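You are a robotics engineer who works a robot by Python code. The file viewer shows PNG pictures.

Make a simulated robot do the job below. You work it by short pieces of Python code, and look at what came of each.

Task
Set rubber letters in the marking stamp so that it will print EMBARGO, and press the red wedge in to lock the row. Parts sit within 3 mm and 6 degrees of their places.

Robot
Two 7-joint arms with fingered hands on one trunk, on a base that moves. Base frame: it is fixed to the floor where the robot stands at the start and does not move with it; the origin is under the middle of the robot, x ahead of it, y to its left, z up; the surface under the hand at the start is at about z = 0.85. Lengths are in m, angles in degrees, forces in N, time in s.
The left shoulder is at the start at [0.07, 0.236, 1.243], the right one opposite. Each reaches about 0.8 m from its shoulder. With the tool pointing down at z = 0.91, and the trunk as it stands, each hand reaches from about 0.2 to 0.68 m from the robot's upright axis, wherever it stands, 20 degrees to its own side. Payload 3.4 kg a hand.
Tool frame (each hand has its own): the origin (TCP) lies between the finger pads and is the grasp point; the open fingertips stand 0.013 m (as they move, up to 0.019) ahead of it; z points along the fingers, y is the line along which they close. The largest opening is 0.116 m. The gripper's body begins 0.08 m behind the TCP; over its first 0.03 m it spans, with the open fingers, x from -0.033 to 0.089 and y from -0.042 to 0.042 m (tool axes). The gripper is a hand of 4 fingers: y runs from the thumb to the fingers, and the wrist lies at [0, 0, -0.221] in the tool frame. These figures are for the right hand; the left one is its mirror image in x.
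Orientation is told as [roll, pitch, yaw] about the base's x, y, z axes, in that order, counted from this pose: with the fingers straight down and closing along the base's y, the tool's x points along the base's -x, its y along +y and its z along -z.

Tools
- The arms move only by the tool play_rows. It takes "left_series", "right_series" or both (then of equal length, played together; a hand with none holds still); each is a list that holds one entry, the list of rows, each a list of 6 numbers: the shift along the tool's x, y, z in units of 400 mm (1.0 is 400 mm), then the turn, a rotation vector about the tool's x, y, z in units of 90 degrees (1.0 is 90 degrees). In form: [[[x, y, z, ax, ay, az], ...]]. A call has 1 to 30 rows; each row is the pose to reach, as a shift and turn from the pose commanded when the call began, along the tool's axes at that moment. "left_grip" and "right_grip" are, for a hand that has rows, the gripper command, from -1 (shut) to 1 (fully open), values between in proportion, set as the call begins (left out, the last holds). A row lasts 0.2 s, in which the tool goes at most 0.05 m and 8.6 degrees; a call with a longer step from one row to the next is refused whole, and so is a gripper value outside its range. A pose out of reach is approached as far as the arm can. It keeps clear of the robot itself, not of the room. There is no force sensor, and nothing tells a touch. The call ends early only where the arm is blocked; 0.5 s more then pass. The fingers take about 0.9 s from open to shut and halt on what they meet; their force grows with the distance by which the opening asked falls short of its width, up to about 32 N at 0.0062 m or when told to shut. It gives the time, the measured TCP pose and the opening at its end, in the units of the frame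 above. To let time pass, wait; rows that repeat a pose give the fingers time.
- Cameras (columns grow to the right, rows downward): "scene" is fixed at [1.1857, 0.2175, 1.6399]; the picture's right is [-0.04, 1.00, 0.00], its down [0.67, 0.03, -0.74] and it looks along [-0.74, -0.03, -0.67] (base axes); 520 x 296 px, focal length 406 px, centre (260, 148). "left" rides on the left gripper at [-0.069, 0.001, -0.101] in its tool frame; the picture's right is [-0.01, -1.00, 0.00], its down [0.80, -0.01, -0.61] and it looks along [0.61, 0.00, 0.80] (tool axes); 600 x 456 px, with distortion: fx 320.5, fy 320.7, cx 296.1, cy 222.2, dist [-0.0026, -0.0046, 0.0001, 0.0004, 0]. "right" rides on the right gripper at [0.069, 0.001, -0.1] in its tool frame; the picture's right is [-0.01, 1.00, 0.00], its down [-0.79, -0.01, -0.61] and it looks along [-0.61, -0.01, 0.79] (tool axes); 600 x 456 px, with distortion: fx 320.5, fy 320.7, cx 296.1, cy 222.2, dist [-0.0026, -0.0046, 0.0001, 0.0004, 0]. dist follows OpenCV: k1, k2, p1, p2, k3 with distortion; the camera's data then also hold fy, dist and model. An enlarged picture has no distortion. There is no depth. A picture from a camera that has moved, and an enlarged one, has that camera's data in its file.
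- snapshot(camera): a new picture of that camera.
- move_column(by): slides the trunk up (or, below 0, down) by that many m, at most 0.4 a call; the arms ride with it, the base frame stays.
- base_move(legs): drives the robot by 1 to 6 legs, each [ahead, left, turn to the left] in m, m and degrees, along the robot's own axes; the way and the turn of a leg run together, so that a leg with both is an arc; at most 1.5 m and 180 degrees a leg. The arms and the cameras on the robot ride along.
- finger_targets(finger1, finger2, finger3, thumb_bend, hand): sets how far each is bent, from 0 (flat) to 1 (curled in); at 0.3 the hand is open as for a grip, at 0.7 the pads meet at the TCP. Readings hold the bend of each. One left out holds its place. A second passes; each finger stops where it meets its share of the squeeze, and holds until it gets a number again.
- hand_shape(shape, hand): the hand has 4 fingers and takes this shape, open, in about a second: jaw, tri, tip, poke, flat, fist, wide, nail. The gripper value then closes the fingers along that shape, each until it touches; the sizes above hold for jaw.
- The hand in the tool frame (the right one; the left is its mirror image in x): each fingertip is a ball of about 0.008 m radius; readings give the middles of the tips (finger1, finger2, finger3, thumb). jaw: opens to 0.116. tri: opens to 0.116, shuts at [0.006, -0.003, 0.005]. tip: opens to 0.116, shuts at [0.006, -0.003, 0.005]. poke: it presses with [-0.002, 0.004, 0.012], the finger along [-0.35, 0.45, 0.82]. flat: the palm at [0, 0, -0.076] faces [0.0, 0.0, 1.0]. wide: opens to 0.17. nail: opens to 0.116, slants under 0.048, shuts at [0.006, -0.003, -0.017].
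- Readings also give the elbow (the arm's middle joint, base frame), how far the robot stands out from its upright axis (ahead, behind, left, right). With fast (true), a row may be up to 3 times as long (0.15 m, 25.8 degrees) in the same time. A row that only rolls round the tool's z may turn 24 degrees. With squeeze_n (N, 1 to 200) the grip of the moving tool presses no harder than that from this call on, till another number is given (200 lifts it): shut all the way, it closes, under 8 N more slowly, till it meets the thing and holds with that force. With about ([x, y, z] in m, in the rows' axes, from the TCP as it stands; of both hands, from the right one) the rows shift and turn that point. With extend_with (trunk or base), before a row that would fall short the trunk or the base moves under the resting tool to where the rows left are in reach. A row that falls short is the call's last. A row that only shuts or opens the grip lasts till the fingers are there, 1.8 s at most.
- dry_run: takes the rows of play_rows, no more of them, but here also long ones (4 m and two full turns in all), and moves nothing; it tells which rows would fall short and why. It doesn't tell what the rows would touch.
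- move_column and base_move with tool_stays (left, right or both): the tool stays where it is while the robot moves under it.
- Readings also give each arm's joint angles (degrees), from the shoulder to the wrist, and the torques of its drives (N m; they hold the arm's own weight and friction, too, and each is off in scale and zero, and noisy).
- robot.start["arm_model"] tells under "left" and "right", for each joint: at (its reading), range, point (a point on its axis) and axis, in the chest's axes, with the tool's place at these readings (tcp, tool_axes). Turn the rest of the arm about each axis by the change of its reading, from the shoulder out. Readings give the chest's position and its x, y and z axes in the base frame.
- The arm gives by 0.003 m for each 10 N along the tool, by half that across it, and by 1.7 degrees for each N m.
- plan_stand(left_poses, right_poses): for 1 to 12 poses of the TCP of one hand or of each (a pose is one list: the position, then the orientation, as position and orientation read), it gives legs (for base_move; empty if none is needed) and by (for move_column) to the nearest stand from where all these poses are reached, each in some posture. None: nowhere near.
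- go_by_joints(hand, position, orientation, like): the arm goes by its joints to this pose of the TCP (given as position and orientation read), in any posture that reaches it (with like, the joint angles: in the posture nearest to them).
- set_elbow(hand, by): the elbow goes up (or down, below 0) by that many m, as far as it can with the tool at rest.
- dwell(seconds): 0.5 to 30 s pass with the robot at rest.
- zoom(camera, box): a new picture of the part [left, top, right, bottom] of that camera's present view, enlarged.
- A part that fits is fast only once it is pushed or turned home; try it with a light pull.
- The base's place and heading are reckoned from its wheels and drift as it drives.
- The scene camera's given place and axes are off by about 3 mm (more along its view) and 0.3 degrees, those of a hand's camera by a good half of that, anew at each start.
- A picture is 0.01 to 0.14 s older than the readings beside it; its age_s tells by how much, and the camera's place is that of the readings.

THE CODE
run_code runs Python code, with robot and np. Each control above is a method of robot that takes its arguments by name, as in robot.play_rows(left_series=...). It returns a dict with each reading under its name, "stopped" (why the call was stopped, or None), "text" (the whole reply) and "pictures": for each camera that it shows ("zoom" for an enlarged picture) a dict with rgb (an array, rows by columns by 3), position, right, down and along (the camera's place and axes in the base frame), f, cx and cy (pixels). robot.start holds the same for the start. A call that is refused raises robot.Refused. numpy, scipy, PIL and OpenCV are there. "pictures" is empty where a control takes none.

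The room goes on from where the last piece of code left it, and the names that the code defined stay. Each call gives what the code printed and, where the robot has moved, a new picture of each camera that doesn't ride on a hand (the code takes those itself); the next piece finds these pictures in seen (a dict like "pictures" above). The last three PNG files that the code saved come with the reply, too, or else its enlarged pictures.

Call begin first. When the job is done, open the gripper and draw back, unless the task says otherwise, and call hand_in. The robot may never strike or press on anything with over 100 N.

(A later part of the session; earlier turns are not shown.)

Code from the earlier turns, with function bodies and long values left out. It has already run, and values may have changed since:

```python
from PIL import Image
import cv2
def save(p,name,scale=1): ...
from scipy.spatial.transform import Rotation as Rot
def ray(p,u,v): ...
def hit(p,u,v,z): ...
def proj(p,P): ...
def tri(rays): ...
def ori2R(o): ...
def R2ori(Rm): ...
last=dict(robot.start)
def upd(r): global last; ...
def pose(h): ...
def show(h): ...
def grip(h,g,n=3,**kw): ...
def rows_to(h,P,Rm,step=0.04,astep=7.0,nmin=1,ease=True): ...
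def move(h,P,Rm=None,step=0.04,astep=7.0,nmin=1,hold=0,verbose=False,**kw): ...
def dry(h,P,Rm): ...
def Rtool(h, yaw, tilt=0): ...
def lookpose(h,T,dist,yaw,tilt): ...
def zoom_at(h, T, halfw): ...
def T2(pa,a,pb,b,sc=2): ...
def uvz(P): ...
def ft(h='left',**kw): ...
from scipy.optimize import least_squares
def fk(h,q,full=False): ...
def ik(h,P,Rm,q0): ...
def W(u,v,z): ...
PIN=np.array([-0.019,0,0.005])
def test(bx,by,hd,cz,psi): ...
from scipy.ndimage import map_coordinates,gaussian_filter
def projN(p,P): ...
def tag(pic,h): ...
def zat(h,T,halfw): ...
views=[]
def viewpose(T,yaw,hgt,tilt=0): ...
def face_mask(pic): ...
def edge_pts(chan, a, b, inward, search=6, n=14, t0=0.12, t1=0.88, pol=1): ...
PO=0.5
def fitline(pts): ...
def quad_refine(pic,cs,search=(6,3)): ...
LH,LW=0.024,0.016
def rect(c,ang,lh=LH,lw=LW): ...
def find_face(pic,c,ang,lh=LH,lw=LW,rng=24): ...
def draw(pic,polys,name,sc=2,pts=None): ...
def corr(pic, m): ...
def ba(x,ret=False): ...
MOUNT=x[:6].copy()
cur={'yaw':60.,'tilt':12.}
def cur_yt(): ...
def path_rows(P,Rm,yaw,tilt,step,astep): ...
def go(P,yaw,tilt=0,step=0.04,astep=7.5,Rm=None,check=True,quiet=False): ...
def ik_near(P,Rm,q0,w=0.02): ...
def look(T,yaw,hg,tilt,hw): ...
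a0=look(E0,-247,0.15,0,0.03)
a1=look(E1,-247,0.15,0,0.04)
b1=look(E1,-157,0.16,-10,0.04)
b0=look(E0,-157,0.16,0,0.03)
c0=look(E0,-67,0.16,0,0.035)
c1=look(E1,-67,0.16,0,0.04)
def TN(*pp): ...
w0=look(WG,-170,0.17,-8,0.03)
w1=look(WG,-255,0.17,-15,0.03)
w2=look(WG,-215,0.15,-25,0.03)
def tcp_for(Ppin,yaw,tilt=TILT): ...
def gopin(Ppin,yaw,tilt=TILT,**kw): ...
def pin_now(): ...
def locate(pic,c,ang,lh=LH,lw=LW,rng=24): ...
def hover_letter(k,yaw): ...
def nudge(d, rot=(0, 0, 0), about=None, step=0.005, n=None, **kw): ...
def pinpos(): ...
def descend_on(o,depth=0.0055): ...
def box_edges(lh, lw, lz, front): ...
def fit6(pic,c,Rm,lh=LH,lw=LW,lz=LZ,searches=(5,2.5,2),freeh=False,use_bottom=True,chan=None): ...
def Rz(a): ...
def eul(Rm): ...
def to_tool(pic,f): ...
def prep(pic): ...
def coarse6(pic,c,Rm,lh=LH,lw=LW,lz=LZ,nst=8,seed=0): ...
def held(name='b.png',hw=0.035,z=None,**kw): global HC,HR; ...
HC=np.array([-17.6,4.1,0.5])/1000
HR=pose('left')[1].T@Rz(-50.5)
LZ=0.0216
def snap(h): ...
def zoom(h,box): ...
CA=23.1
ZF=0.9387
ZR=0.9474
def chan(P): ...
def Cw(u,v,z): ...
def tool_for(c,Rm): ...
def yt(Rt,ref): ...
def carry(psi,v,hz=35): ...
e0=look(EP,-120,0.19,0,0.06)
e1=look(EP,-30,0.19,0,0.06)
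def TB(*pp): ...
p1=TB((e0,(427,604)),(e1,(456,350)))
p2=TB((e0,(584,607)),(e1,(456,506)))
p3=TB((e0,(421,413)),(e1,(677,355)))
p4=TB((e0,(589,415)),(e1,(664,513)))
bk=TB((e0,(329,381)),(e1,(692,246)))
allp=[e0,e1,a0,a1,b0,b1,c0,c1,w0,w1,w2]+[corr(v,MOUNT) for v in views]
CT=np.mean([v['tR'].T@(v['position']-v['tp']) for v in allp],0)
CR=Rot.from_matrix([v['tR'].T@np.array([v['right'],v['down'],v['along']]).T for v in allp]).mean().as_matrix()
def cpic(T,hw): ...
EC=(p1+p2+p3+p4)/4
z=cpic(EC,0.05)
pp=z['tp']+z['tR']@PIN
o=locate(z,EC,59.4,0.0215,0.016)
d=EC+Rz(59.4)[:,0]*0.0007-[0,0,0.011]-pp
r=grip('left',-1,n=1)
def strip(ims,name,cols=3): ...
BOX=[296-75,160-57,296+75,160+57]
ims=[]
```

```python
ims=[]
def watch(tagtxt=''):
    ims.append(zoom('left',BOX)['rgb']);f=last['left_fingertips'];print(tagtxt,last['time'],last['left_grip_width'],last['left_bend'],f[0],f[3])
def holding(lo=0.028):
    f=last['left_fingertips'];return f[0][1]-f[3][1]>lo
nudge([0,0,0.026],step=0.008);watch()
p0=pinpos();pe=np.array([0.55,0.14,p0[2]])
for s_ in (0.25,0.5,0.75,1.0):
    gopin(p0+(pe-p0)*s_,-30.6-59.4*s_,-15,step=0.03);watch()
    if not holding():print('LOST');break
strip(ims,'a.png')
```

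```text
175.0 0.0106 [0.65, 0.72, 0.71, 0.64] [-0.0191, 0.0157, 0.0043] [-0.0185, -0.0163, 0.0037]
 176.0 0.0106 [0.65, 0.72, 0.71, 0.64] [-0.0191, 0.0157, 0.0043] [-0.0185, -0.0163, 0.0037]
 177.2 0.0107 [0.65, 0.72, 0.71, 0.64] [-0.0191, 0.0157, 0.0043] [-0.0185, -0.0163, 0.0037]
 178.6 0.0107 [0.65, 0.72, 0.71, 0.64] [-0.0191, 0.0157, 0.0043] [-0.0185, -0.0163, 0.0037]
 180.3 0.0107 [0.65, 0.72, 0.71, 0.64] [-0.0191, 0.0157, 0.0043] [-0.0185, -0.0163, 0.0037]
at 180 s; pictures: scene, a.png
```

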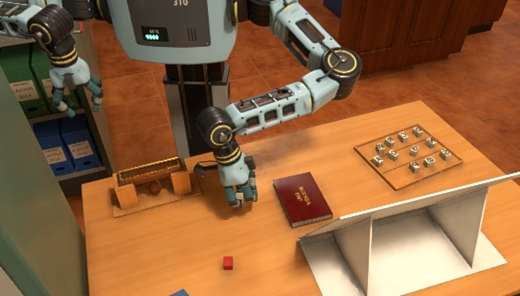

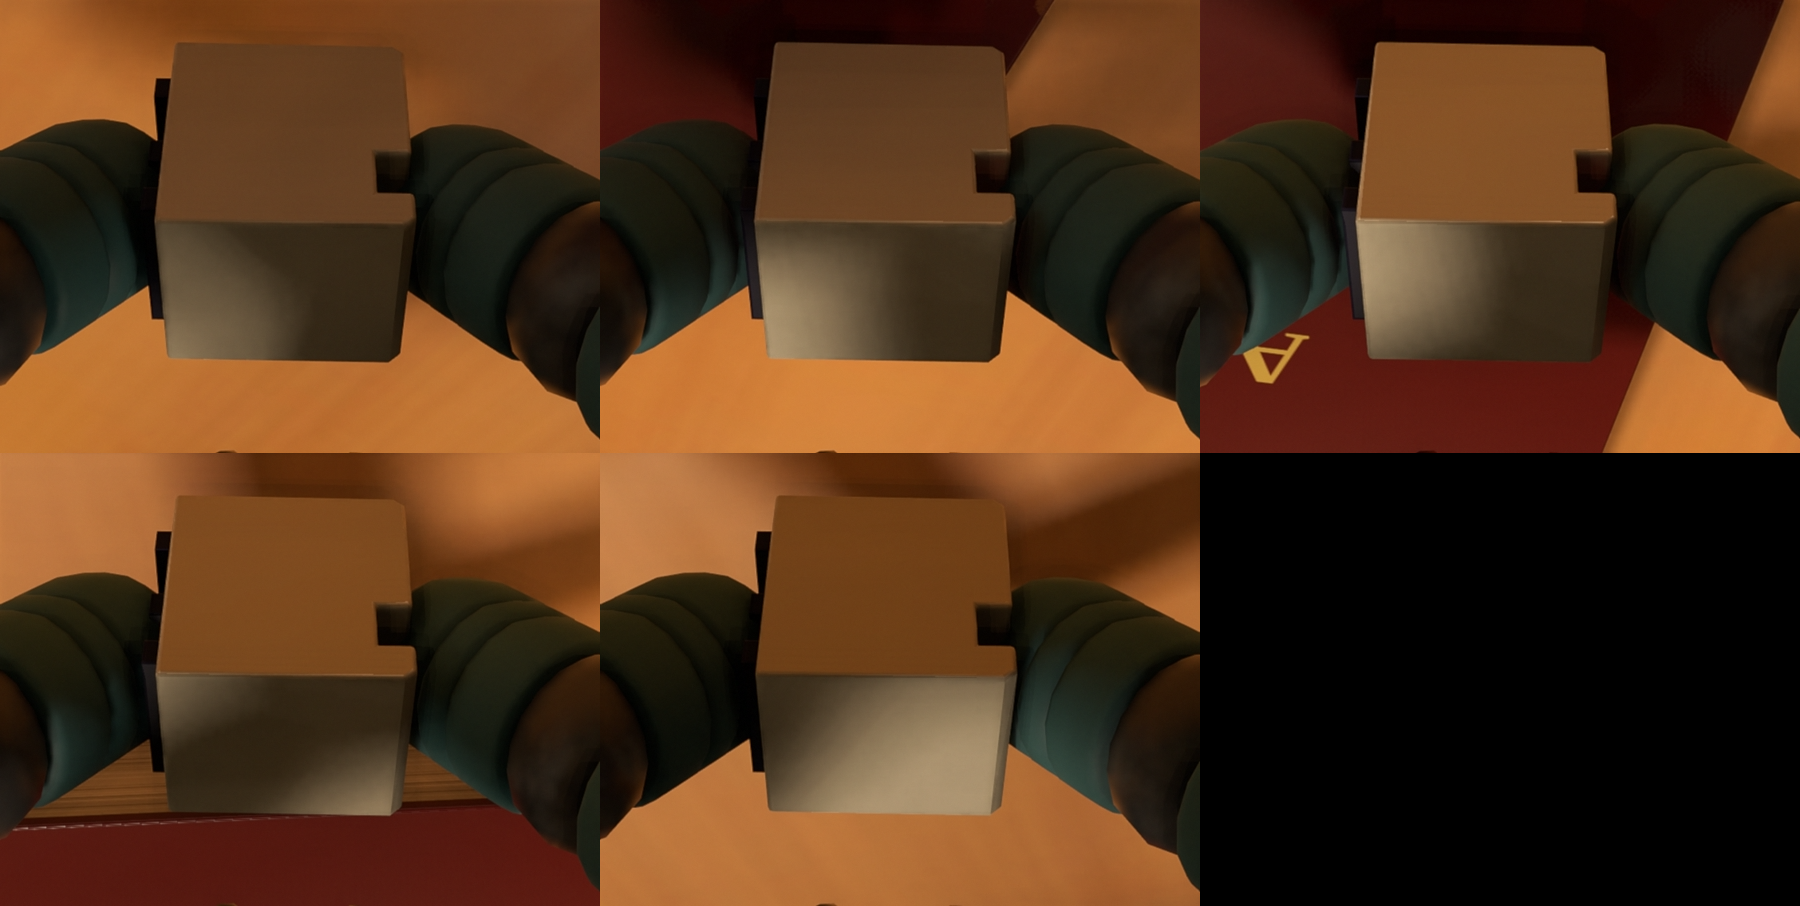

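```python
zc=cpic(pinpos(),0.04);pp=zc['tp']+zc['tR']@PIN;print(pp,EC[2]-0.011)
nudge([0,0,EC[2]-0.011-pp[2]+0.003],step=0.008);nudge([0,0,-0.0033],step=0.001)
r=grip('left',-0.3,n=3);print(r['left_fingertips'])
nudge([0,0,0.05],step=0.015)
EC2=np.array([pp[0],pp[1],EC[2]])
PINF=np.array([0.019,0,0.005])
def gopinF(Pp,yaw,tilt,**kw): go(np.array(Pp)-Rtool('left',yaw,tilt)@PINF,yaw,tilt,**kw)
gopinF(EC2+[0,0,0.04],0,0);upd(robot.dwell(seconds=0.5));show('left')
z=cpic(EC2,0.04);save(z,'a.png',2)
for t in (30,60,72):
    Rm=Rtool('left',0,t);print(t,dry('left',EC2+[0,0,0.0]-Rm@PINF,Rm))
```

```text
[0.5524 0.1406 0.8911] 0.8616312268375274
[[-0.0191, 0.0292, 0.0057], [0.0182, 0.0276, 0.0052], [0.0197, -0.0286, 0.0047], [-0.0188, -0.0282, 0.0054]]
left [0.5724, 0.1399, 0.9156] [0.2, 0.4, 0.3] w 0.0404 j [60.5, 48.0, -70.5, 105.9, 70.7, -92.4, 144.3] stop None
30 every row is in reach
left fingertips at the last pose, as now bent (base frame): [[0.585, 0.17, 0.893], [0.552, 0.169, 0.874], [0.552, 0.113, 0.874], [0.585, 0.113, 0.893]]
60 every row is in reach
left fingertips at the last pose, as now bent (base frame): [[0.571, 0.17, 0.907], [0.552, 0.169, 0.874], [0.552, 0.113, 0.874], [0.571, 0.113, 0.907]]
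72 every row is in reach
left fingertips at the last pose, as now bent (base frame): [[0.564, 0.17, 0.91], [0.552, 0.169, 0.874], [0.552, 0.113, 0.874], [0.564, 0.113, 0.91]]
at 189 s; pictures: scene, a.png
```

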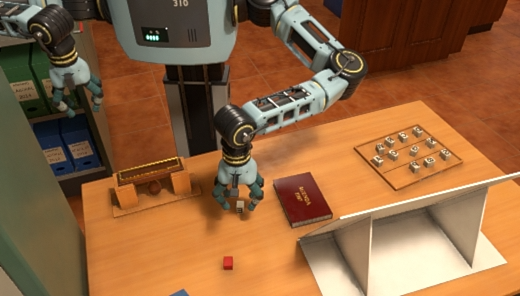

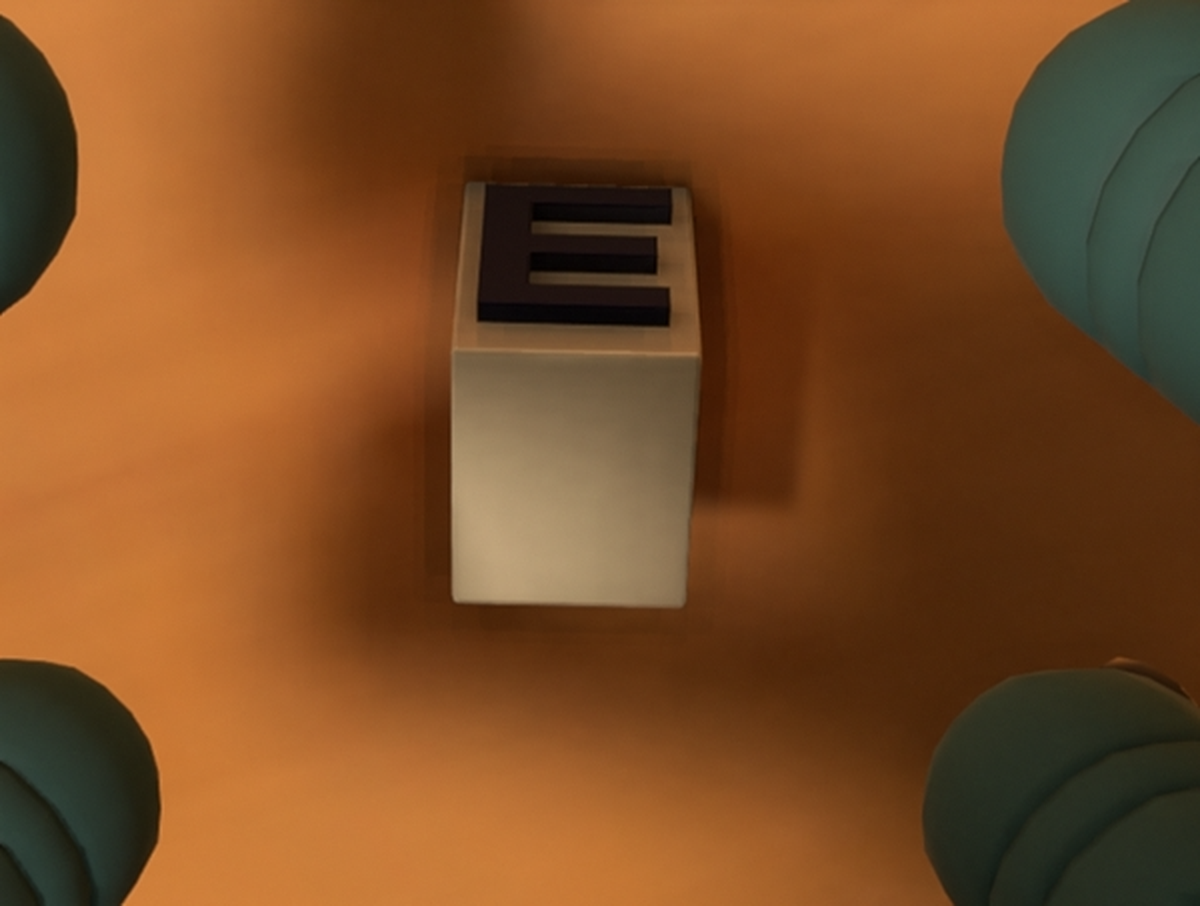

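```python
cs=[hit(z,a/2,b/2,EC[2]) for a,b in((452,351),(702,355),(687,608),(453,603))];EC2=np.mean(cs,0);e=cs[0]+cs[1]-cs[2]-cs[3];print(EC2,np.degrees(np.arctan2(e[1],e[0])),np.linalg.norm(cs[0]-cs[1]),np.linalg.norm(cs[0]-cs[3]))
ZTAB=0.849
tgt=EC2+[0.0025,0,-0.010];d=tgt-(z['tp']+z['tR']@PINF);print(d)
grip('left',-0.45,n=2)
nudge([d[0],d[1],0],[0,4,0],about=PINF);print(R2ori(pose('left')[1]),cur_yt())
nudge([0,0,d[2]],step=0.008)
r=grip('left',-1,n=1);print(r['left_grip_width'],r['left_bend'],r['left_fingertips'])
nudge([0,0,0.012],step=0.004)
BOXF=[296-90,238-68,296+90,238+68]
ims=[zoom('left',BOXF)['rgb']]
nudge([0,0,0],[0,-74,0],about=PINF,n=16);show('left');print(last['left_fingertips'])
ims.append(zoom('left',BOXF)['rgb'])
ims.append(upd(robot.zoom(camera='scene',box=[200,150,290,230]))['pictures']['zoom']['rgb'])
strip(ims[:2],'a.png',2);Image.fromarray(ims[2]).save('b.png')
```

```text
[0.5513 0.1403 0.8726] -0.3999163988303843 0.016190984991169083 0.020007747259677435
[-0.0018 -0.0012 -0.0491]
[-0.1  4.2  0.3] (np.float64(0.30732382710942724), np.float64(-4.200000000000001))
0.0048 [0.71, 0.66, 0.68, 0.73] [[-0.0199, 0.0053, 0.0031], [0.0187, 0.0148, 0.0038], [0.0187, -0.0106, 0.0036], [-0.019, -0.0044, 0.0029]]
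left [0.5535, 0.1398, 0.8943] [-0.2, -69.8, 0.2] w 0.0046 j [-16.3, 46.6, -39.2, 128.1, -48.0, -52.7, 172.6] stop None
[[-0.0199, 0.0053, 0.0031], [0.0187, 0.0148, 0.0038], [0.0187, -0.0106, 0.0036], [-0.019, -0.0044, 0.0029]]
at 200 s; pictures: scene, a.png, b.png
```

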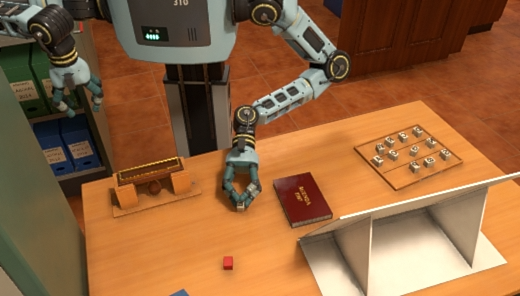

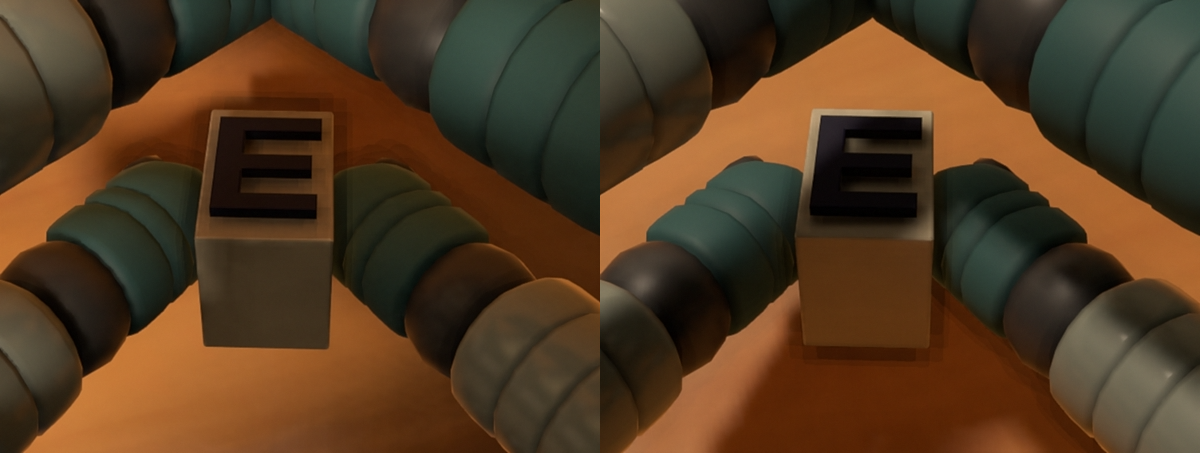

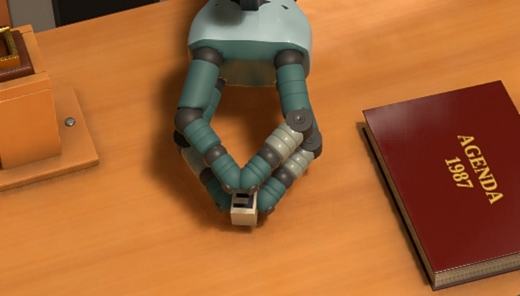

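```python
zc=cpic(EC2,0.04);pp=zc['tp']+zc['tR']@PINF;print(pp)
nudge([0,0,ZTAB+0.017-pp[2]],step=0.003);nudge([-0.003,0,-0.003],step=0.001)
ims=[zoom('left',BOXF)['rgb']]
r=grip('left',-0.5,n=3);print(r['left_fingertips'])
ims.append(zoom('left',BOXF)['rgb'])
nudge([-0.005,0,0.06],step=0.015);show('left')
ims.append(zoom('left',[296-90,150-68,296+90,150+68])['rgb'])
strip(ims,'a.png')
save(upd(robot.zoom(camera='scene',box=[200,165,290,230]))['pictures']['zoom'],'b.png',1.5)
```

```text
[0.5535 0.1403 0.8755]
[[-0.019, 0.0229, 0.005], [0.0181, 0.0221, 0.005], [0.0187, -0.0228, 0.004], [-0.0194, -0.0221, 0.0047]]
left [0.5451, 0.1383, 0.9417] [-0.4, -69.7, 0.4] w 0.0281 j [-30.8, 31.7, -22.1, 138.1, -40.1, -45.4, 148.1] stop None
at 206 s; pictures: scene, a.png, b.png
```

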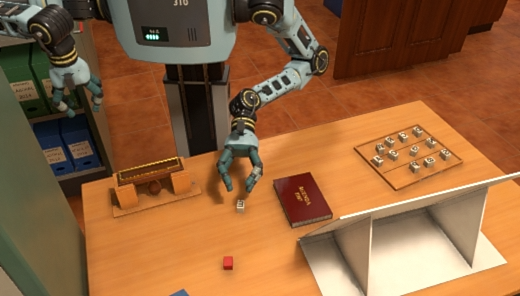

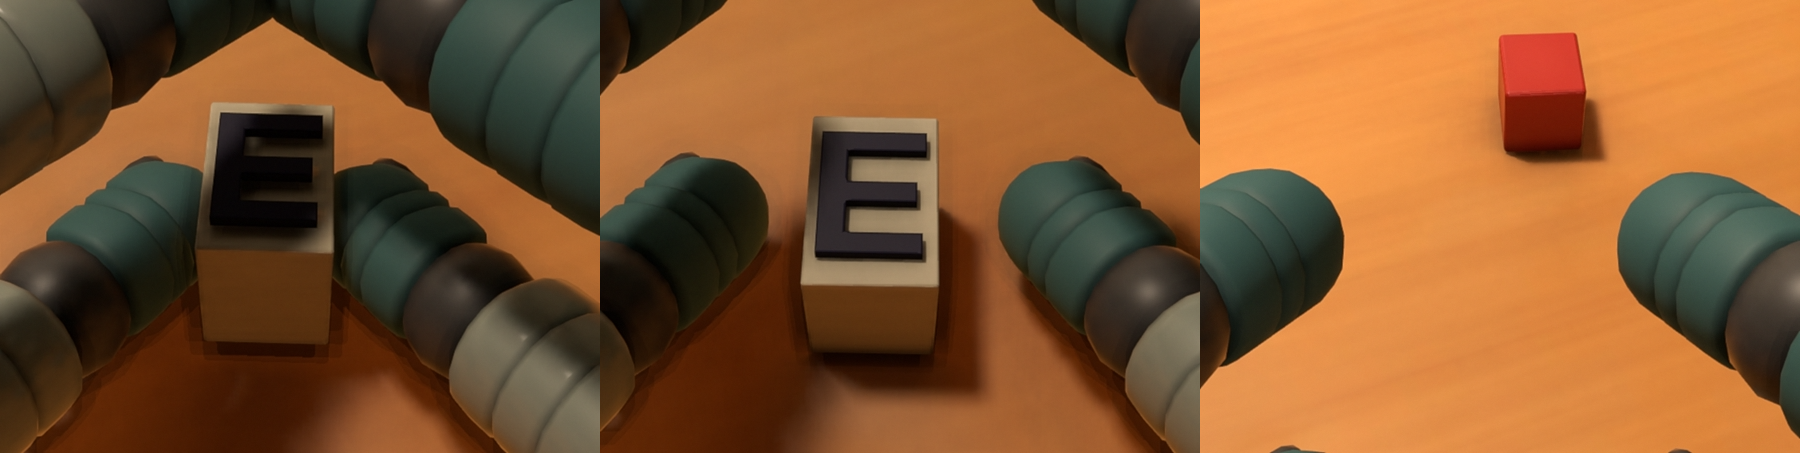

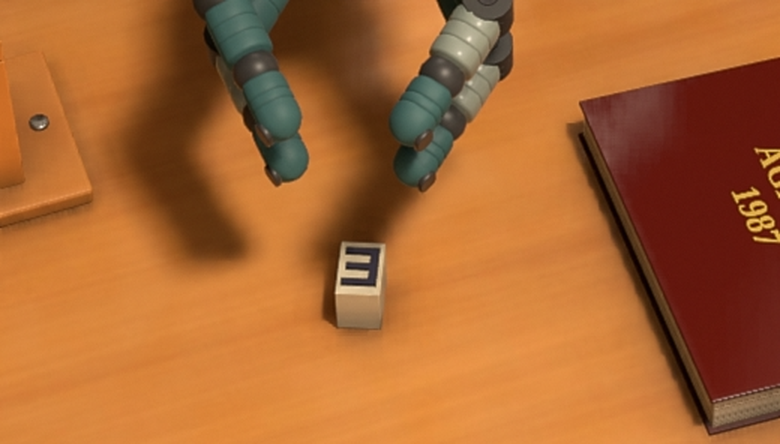

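```python
nudge([0.01,0,0.07],step=0.025);show('left')
TILT=-28
EC3=np.array([0.5523,0.1403,0.8706])
q=np.array(last['left_joint angles']);c=np.array(last['chest position'])
Pt=tcp_for(EC3+[0,0,0.15],-90,-10);Rt=Rtool('left',-90,-10)
qq=ik_near(Pt-c,Rt,np.array([85,50,-82,115,89,-95,50.]));print(Pt,qq)
for s_ in np.linspace(0,1,9):
    p,r_,pts=fk('left',q+(qq-q)*s_,True);print(p+c,pts[3]+c,pts[5]+c,R2ori(r_).round(0))
```

```text
left [0.5515, 0.1386, 0.9797] [-0.3, -69.8, 0.3] w 0.0281 j [-27.1, 33.5, -21.7, 143.9, -32.7, -52.4, 142.4] stop None
[0.5523 0.1581 1.0288] [  87.7672   49.8929  -84.5614  112.4173   85.5236 -102.8207   61.7755]
[0.5495 0.1381 0.9811] [0.1067 0.3266 1.0095] [0.3415 0.1382 1.0572] [  0. -70.  -0.]
[0.5677 0.0927 0.968 ] [0.163  0.332  0.9995] [0.3717 0.1203 1.0671] [  6. -63. -15.]
[0.5768 0.0551 0.9566] [0.2187 0.3375 1.0036] [0.4002 0.1049 1.0804] [ 13. -55. -32.]
[0.5789 0.0332 0.9466] [0.2705 0.3433 1.0209] [0.4275 0.0932 1.0967] [ 18. -44. -47.]
[0.5776 0.0314 0.9403] [0.3151 0.3492 1.0497] [0.4544 0.0862 1.1159] [ 21. -32. -60.]
[0.5753 0.0488 0.9421] [0.3504 0.3553 1.0875] [0.4812 0.0849 1.1393] [ 20. -19. -69.]
[0.5718 0.0808 0.9563] [0.3746 0.3617 1.1316] [0.5076 0.0898 1.168 ] [ 16.  -6. -77.]
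[0.5651 0.1198 0.9854] [0.3868 0.3682 1.1787] [0.5321 0.1014 1.2036] [  9.   4. -84.]
[0.5523 0.1581 1.0288] [0.387  0.3749 1.2257] [0.5523 0.1197 1.2469] [ -0.  10. -90.]
at 207 s; pictures: scene
```

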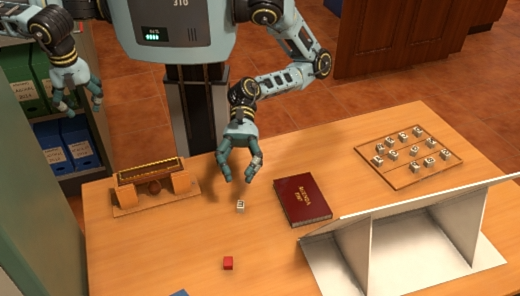

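```python
cur['yaw']=0
go([0.60,0.17,1.07],0,62);show('left')
q=np.array(last['left_joint angles']);c=np.array(last['chest position'])
Pt=np.array([0.53,0.18,1.09]);Rt=Rtool('left',-90,0)
qq=ik_near(Pt-c,Rt,np.array([88,55,-84,115,89,-95,50.]));print(Pt,qq)
lo=9
for s_ in np.linspace(0,1,9):
    p,r_,pts=fk('left',q+(qq-q)*s_,True);print(p+c,pts[3]+c,R2ori(r_).round(0));lo=min(lo,(p+c)[2])
```

```text
DRY: left hand would fall short: row 1, 2, 3 (row 1: joint 4 at its end (1 is at the shoulder); short by 0.033 m and 2.0 degrees; the last pose is in reach with the trunk moved by 0.05 m; with extend_with the robot looks for a place from which the rows are in reach)
left fingertips at the last pose, as now bent (base frame): [[0.612, 0.194, 1.085], [0.595, 0.193, 1.052], [0.595, 0.148, 1.052], [0.613, 0.149, 1.085]]
Traceback (most recent call last):
  File "code44", line 3, in <module>
    go([0.60,0.17,1.07],0,62);show('left')
    ~~^^^^^^^^^^^^^^^^^^^^^^^
  File "code18", line 25, in go
    if not t.startswith('every'): print('DRY:',t);raise RuntimeError('not in reach')
                                                  ^^^^^^^^^^^^^^^^^^^^^^^^^^^^^^^^^^
RuntimeError: not in reach
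at 207 s; pictures: scene
```

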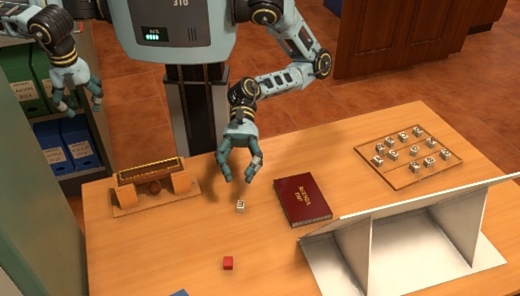

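```python
go([0.62,0.15,1.0],0,66);go([0.64,0.15,1.08],0,62);show('left')
q=np.array(last['left_joint angles']);c=np.array(last['chest position'])
Pt=np.array([0.53,0.18,1.09]);Rt=Rtool('left',-90,0)
qq=ik_near(Pt-c,Rt,np.array([88,55,-84,115,89,-95,50.]));print(Pt,qq)
for s_ in np.linspace(0,1,9):
    p,r_,pts=fk('left',q+(qq-q)*s_,True);print(p+c,pts[3]+c,R2ori(r_).round(0))
```

```text
left [0.6405, 0.1479, 1.0784] [0.5, -61.8, -0.2] w 0.0282 j [12.1, 30.8, -19.3, 138.4, 3.2, -82.2, 125.2] stop None
[0.53 0.18 1.09] [  93.4704   61.795   -79.0792  117.254    98.1394 -101.6236   56.46  ]
[0.6379 0.1469 1.0809] [0.2665 0.316  1.0024] [  1. -62.  -0.]
[0.6371 0.1026 1.0787] [0.3014 0.329  1.026 ] [ 15. -55. -27.]
[0.6289 0.0765 1.0715] [0.3298 0.3418 1.0551] [ 24. -46. -46.]
[0.6172 0.0691 1.0622] [0.3507 0.3544 1.0879] [ 26. -34. -59.]
[0.6038 0.0781 1.0548] [0.3638 0.3666 1.1227] [ 25. -23. -68.]
[0.5891 0.0991 1.0526] [0.3689 0.3785 1.1576] [ 21. -12. -75.]
[0.5723 0.1266 1.0576] [0.3666 0.39   1.1909] [ 15.  -5. -80.]
[0.5526 0.1551 1.0703] [0.3574 0.401  1.2209] [  8.  -0. -85.]
[0.53 0.18 1.09] [0.3426 0.4114 1.2463] [  0.   0. -90.]
at 209 s; pictures: scene
```

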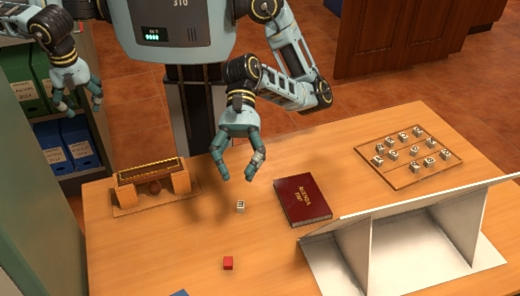

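```python
r=upd(robot.go_by_joints(hand='left',position=list(map(float,Pt)),orientation=[0,0,-90],like=list(map(float,qq))));show('left');cur['yaw']=-90
grip('left',-0.35,n=2)
gopin(EC3+[0,0,0.09],-90,-28);gopin(EC3+[0,0,0.025],-90,-28,step=0.025);upd(robot.dwell(seconds=0.5));show('left');print(last['left_fingertips'])
z=cpic(EC3-[0,0,0.005],0.04)
def fit_standing(z,c,ang,lh=LH,lw=LW,lz=LZ):
    c_,R_,sc=coarse6(z,np.array(c),Rz(ang),lh,lw,lz);f=fit6(z,c_,R_,lh,lw,lz,searches=(3,2))
    print('fit',f['c'],eul(f['R']).round(2),'score %.2f mad %.2f'%(sc,f['mad']),f['n']);return f
f=fit_standing(z,EC3,180);draw(z,list(f['M']),'a.png',1.5)
```

```text
left [0.5295, 0.181, 1.091] [0.0, -0.1, -89.9] w 0.0282 j [88.9, 61.8, -74.8, 118.4, 96.4, -102.6, 57.3] stop None
left [0.5527, 0.1547, 0.9094] [0.1, 27.7, -90.0] w 0.0371 j [82.9, 33.4, -106.6, 102.0, 70.5, -97.8, 72.2] stop None
[[-0.0189, 0.0271, 0.0051], [0.0195, 0.027, 0.0046], [0.0194, -0.0266, 0.0048], [-0.0194, -0.0267, 0.0053]]
fit [0.5485 0.1414 0.8699] [  -3.16   -1.11 -179.5 ] score -0.75 mad 0.34 [20, 16, 20, 20, 14, 10, 17]
at 215 s; pictures: scene, a.png
```

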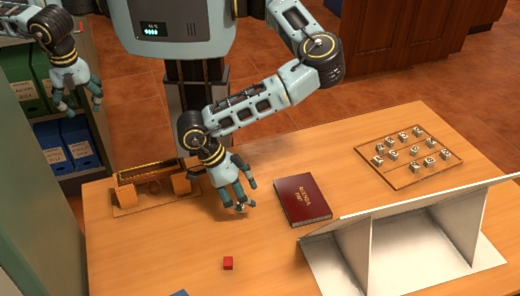

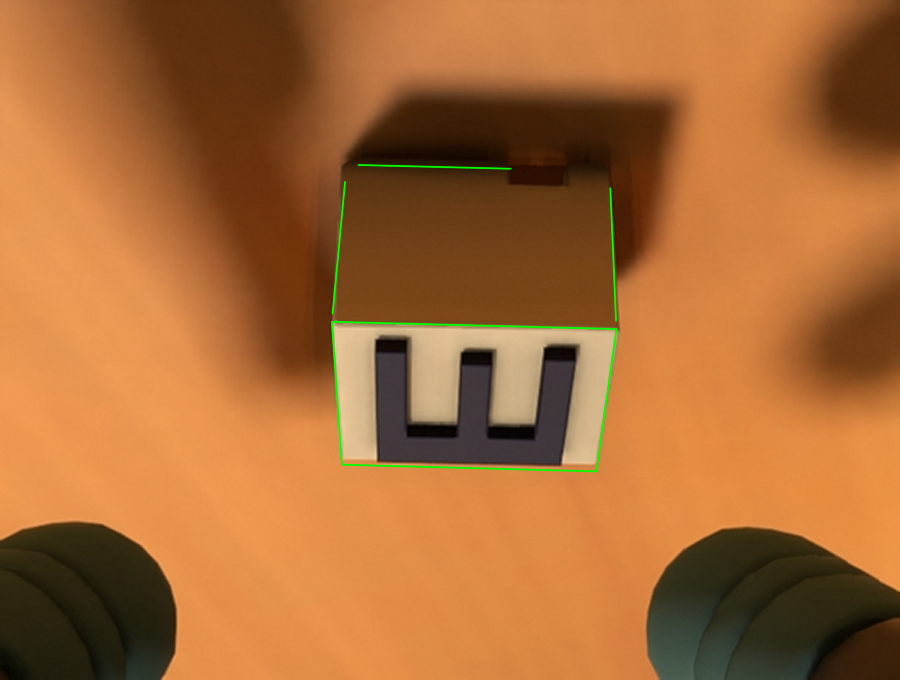

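```python
def edge_pts3(ims,gl,a,b,search,n=30,t0=0.04,t1=0.96):
    d=(b-a);d=d/np.linalg.norm(d);nr=np.array([-d[1],d[0]]);ss=np.arange(-search-1,search+1.01,0.25);out=[]
    for t in np.linspace(t0,t1,n):
        c=a+(b-a)*t;pts=c[None]+ss[:,None]*nr[None]
        if pts.min()<2 or pts[:,0].max()>gl.shape[1]-3 or pts[:,1].max()>gl.shape[0]-3: continue
        if gl[pts[:,1].astype(int),pts[:,0].astype(int)].any():continue
        g=0
        for ch in ims:
            v=sum(map_coordinates(ch,[(pts+k*d)[:,1]-PO,(pts+k*d)[:,0]-PO],order=3,prefilter=False) for k in(-1,0,1))/3
            g=g+np.gradient(v,0.25)**2
        g=np.sqrt(g)[4:-4];i=np.argmax(g)
        if i==0 or i==len(g)-1 or g[i]<2.5: continue
        off=0.5*(g[i-1]-g[i+1])/(g[i-1]-2*g[i]+g[i+1]-1e-9)
        out.append(c+(ss[4+i]+off*0.25)*nr)
    return np.array(out).reshape(-1,2)
def fit6(pic,c,Rm,lh=LH,lw=LW,lz=LZ,searches=(4,2.5,2),upright=False,**kw):
    im,gl=prep(pic);gl=cv2.erode(gl.astype(np.uint8),np.ones((3,3)))>0;ims=[gaussian_filter(im[...,k],0.6) for k in range(3)]
    front=np.sign((pic['position']-c)@Rm[:,1]);x=np.zeros(6);E=box_edges(lh,lw,lz,front)
    def model(x): return projN(pic,(E.reshape(-1,3)@(Rot.from_rotvec(x[3:6]).as_matrix()@Rm).T+c+x[:3])).reshape(-1,2,2)
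    for sr in searches:
        pts=[edge_pts3(ims,gl,m[0],m[1],sr) for m in model(x)]
        def res(x):
            r=[]
            for m,p in zip(model(x),pts):
                d=m[1]-m[0];d/=np.linalg.norm(d);r.append((p-m[0])@np.array([-d[1],d[0]])*min(2,np.sqrt(20/max(len(p),1))))
            if upright: r.append((Rot.from_rotvec(x[3:6]).as_matrix()@Rm)[:2,2]*3000)
            return np.concatenate(r)
        s_=least_squares(res,x,loss='soft_l1',f_scale=0.4,x_scale=[.001]*3+[.01]*3);x=s_.x
    return dict(c=c+x[:3],R=Rot.from_rotvec(x[3:6]).as_matrix()@Rm,M=model(x),pts=np.vstack(pts),mad=np.median(np.abs(s_.fun)),n=[len(p) for p in pts])
def fit_standing(z,c,ang,lh=LH,lw=LW,lz=LZ):
    c_,R_,sc=coarse6(z,np.array(c),Rz(ang),lh,lw,lz);f=fit6(z,c_,R_,lh,lw,lz,searches=(5,3,2))
    print('fit',f['c'],eul(f['R']).round(2),'score %.2f mad %.2f'%(sc,f['mad']),f['n'])
    g=fit6(z,f['c'],Rz(eul(f['R'])[2]),lh,lw,lz,searches=(4,2),upright=True);print('  upright',g['c'],eul(g['R']).round(2),'mad %.2f'%g['mad']);g['free']=f;return g
for lz in (0.0210,0.0216):
    f=fit_standing(z,[0.5485,0.1414,0.8699],180,lz=lz)
draw(z,list(f['free']['M']),'a.png',2,f['free']['pts'])
```

```text
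fit [0.5485 0.1411 0.8702] [ -2.38  -0.69 179.93] score -0.78 mad 0.38 [30, 0, 29, 29, 29, 28, 29]
  upright [0.5484 0.1412 0.8698] [ -0.    -0.   179.71] mad 0.32
fit [0.5485 0.1412 0.8699] [ -1.4   -0.55 179.85] score -0.76 mad 0.27 [30, 4, 30, 29, 29, 30, 26]
  upright [0.5484 0.141  0.8699] [  0.    -0.   179.65] mad 0.27
at 215 s; pictures: a.png
```

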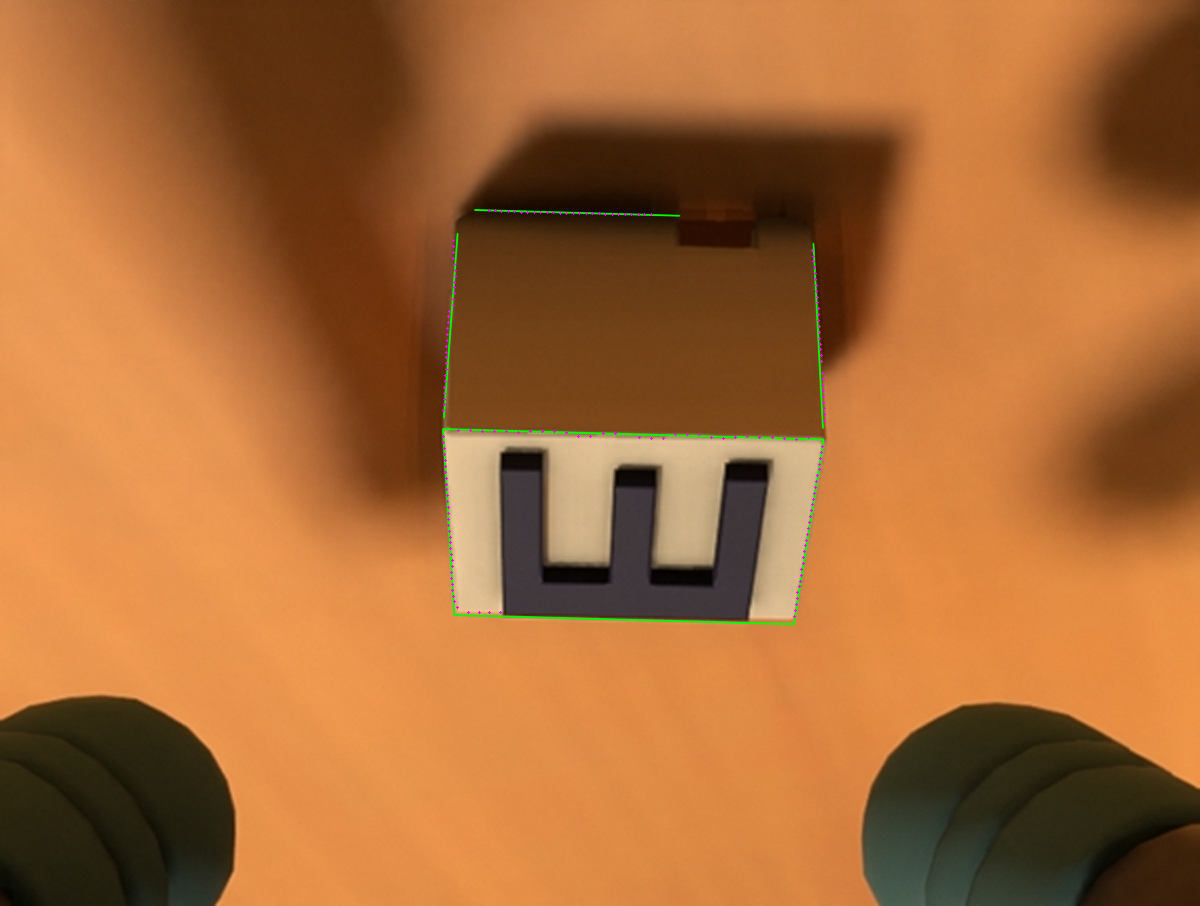

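```python
MODE='N'
def PP(): return PIN if MODE=='N' else PINF
def pick_down(z,f,depth=0.0055):
    pp=z['tp']+z['tR']@PP();d=f['c']-[0,0,depth]-pp
    yv=z['tR'][:,1];dy=(eul(f['R'])[2]-np.degrees(np.arctan2(yv[1],yv[0]))+90)%180-90
    print('corr',(d*1000).round(1),'yaw %.1f'%dy)
    nudge([d[0],d[1],0],[0,0,dy],about=PP());nudge([0,0,d[2]],step=0.008);upd(robot.dwell(seconds=0.5))
def held(name='b.png',hw=0.035,**kw):
    global HC,HR
    p,Rc=pose('left');z=cpic(p+Rc@HC-[0,0,0.008],hw);c=z['tp']+z['tR']@HC;Rm=z['tR']@HR
    c,Rm,sc=coarse6(z,c,Rm,**kw)
    f=fit6(z,c,Rm,**kw);HC,HR=to_tool(z,f);ff=last['left_fingertips']
    print('held',(HC*1000).round(2),'base',f['c'],eul(f['R']).round(2),'score %.2f mad %.2f'%(sc,f['mad']),f['n'],'tips',*([ff[0],ff[3]] if MODE=='N' else [ff[1],ff[2]]))
    if name:draw(z,list(f['M']),name,1.5)
    return z,f
def set_held(z,f):
    global HC,HR
    HR=z['tR'].T@f['R'];HC=PP()+z['tR'].T@np.array([0,0,0.0055])
def holding():
    f=last['left_fingertips'];return (f[0][1]-f[3][1] if MODE=='N' else f[1][1]-f[2][1])>0.027
pick_down(z,f);set_held(z,f)
z,f=held('a.png',lz=LZ)
r=grip('left',-1,n=1);print(r['left_grip_width'],r['left_fingertips'])
nudge([0,0,0.015],step=0.004)
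z,f=held('b.png',lz=LZ)
go(pose('left')[0]+[0,0,0.005],-247,-28) if False else gopin(pinpos()+[0,0,0.005],-247,-28)
z,f=held('c.png',lz=LZ);show('left')
```

```text
corr [ -4.4   0.4 -30.1] yaw -0.4
held [-16.33  -0.08   0.02] base [0.5475 0.1403 0.8701] [  0.64  -0.08 179.51] score -0.70 mad 0.37 [30, 6, 30, 27, 30, 29, 8] tips [-0.0189, 0.0271, 0.0051] [-0.0194, -0.0267, 0.0053]
0.0135 [[-0.02, 0.0207, 0.0047], [0.0192, 0.0069, 0.005], [0.0185, -0.0065, 0.005], [-0.0188, -0.02, 0.0056]]
held [-16.41   1.29  -1.82] base [0.5497 0.1391 0.8862] [  -1.88   -0.56 -179.47] score -0.65 mad 0.38 [18, 0, 16, 30, 26, 29, 29] tips [-0.0193, 0.0183, 0.0043] [-0.0196, -0.0162, 0.0043]
held [-16.53   0.98  -1.71] base [0.5479 0.1394 0.8927] [-2.26  0.24 23.36] score -0.71 mad 0.30 [19, 2, 17, 24, 30, 30, 30] tips [-0.0184, 0.0171, 0.0032] [-0.0193, -0.0174, 0.004]
left [0.5532, 0.1267, 0.8987] [0.5, 28.3, 113.2] w 0.0141 j [92.0, 64.0, -122.1, 114.8, 88.5, -35.3, -111.1] stop None
at 225 s; pictures: scene, a.png, b.png, c.png
```

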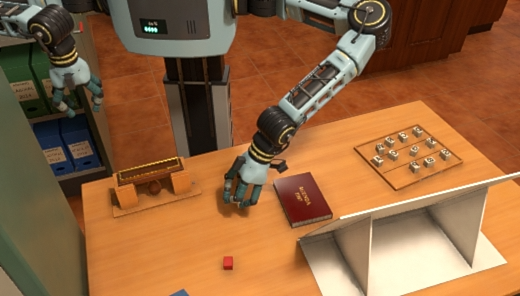

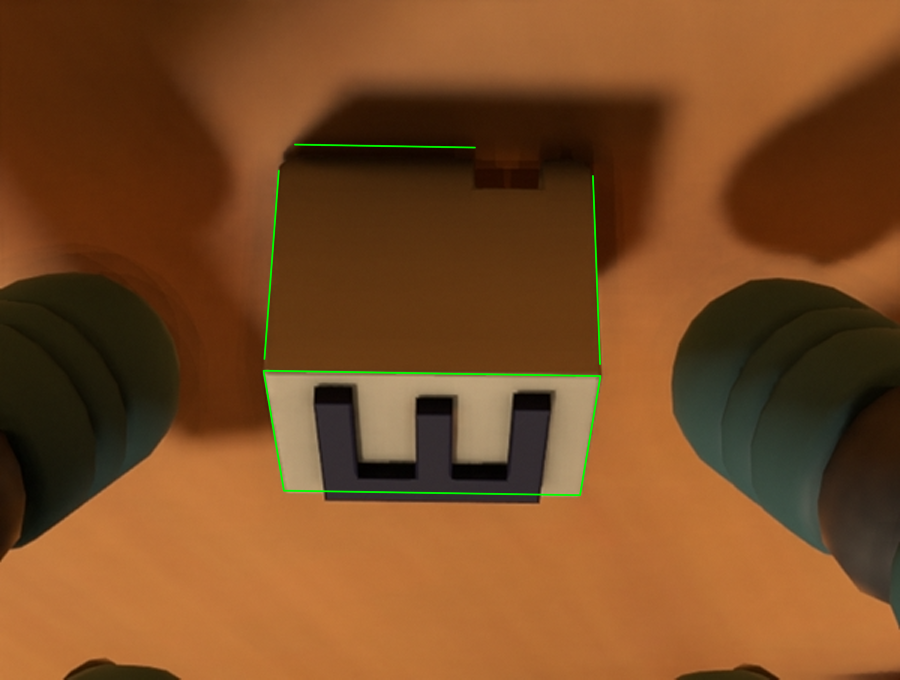

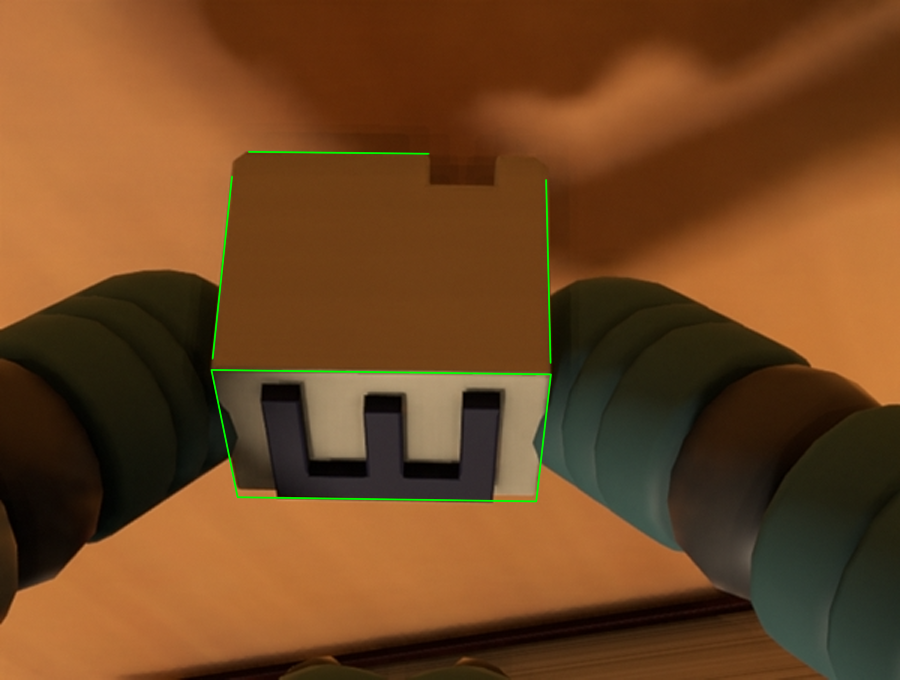

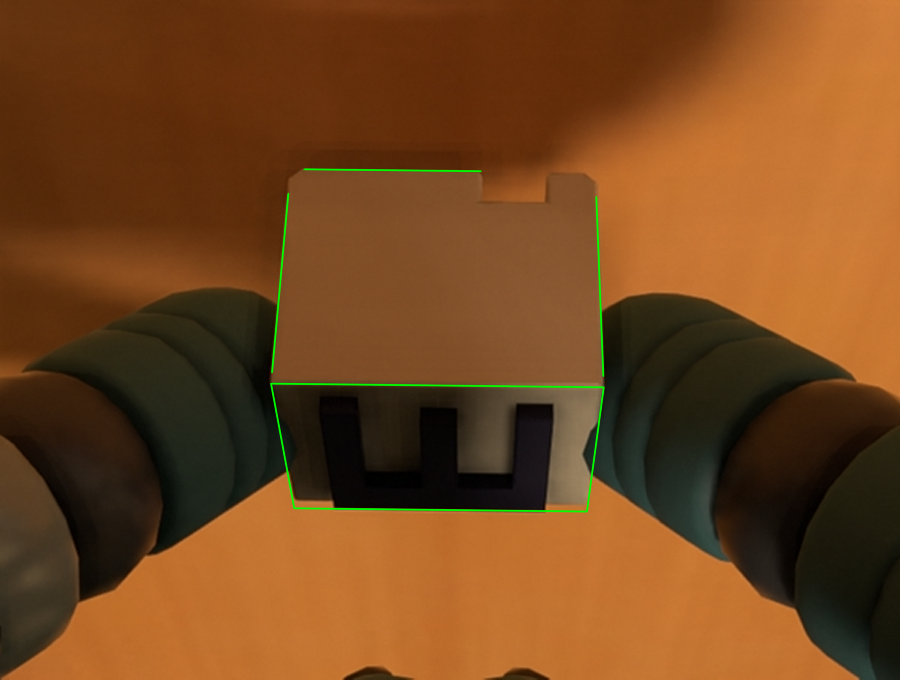

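```python
LZ=0.0205
def box_edges(lh,lw,lz,front):
    h,w=lh/2,lw/2
    E=[((h,w,0),(h,-w,0)),((h,-w,0),(-h,-w,0)),((-h,-w,0),(-h,w,0)),((-h,w,0),(h,w,0))]
    E+=[((h,front*w,-0.001),(h,front*w,-lz+0.002)),((-h,front*w,-0.001),(-h,front*w,-lz+0.002))]
    E+=[((-h+0.0012,front*w,-lz),(0.003,front*w,-lz))]
    return np.array(E,float)
z,f=held('a.png',lz=LZ)
def hover_ch(psi,v,hz):
    P,Rt=tool_for(Cw(0,v,LZ*1000+hz),Rz(CA));y,t=yt(Rt,psi)
    go(P+[0,0,0.02],y,t,Rm=Rt,step=0.03,astep=6)
    if not holding():raise RuntimeError('lost')
    go(P,y,t,Rm=Rt,step=0.01);upd(robot.dwell(seconds=0.5));show('left')
p=pinpos();gopin([p[0],p[1],1.0],-247,-28,step=0.025);print(holding())
hover_ch(-247,11,22)
z,f=held('b.png',lz=LZ,hw=0.045);print(chan(f['c']))
def ch_lines(v0=-4,v1=137.7):
    zr=(ZR-ZF)*1000
    L=[((-16.5,v0,zr),(-16.5,v1,zr)),((16.5,v0,zr),(16.5,v1,zr)),((4.1,max(v0,0),2),(4.1,min(v1,111.4),2)),((7.0,max(v0,0),2),(7.0,min(v1,111.4),2)),((-16.5,-4,zr),(16.5,-4,zr)),((-16.5,137.7,zr),(16.5,137.7,zr)),((-12.5,0,0),(12.5,0,0))]
    return [np.array([Cw(*a),Cw(*b)]) for a,b in L]
draw(z,list(f['M'])+[(projN(z,l),(0,255,255)) for l in ch_lines(-4,50)[:5]]+[(projN(z,ch_lines()[6]),(0,255,255))],'b.png',2)
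```

```text
held [-16.52   0.97  -1.16] base [0.548  0.1392 0.8922] [-0.27  0.33 23.29] score -0.67 mad 0.24 [18, 7, 16, 23, 29, 30, 30] tips [-0.0184, 0.0171, 0.0032] [-0.0193, -0.0174, 0.004]
True
left [0.541, -0.1461, 0.9875] [0.4, 27.5, 112.6] w 0.0137 j [94.7, 17.4, -106.9, 105.7, 78.1, -48.2, -63.9] stop None
held [-16.61   0.44  -1.29] base [ 0.5345 -0.1321  0.9808] [ 0.47  0.37 22.8 ] score -0.71 mad 0.25 [16, 6, 22, 30, 28, 30, 30] tips [-0.0184, 0.0171, 0.0032] [-0.0193, -0.0174, 0.004]
[ 0.6662  9.8479 42.133 ]
at 231 s; pictures: scene, a.png, b.png
```

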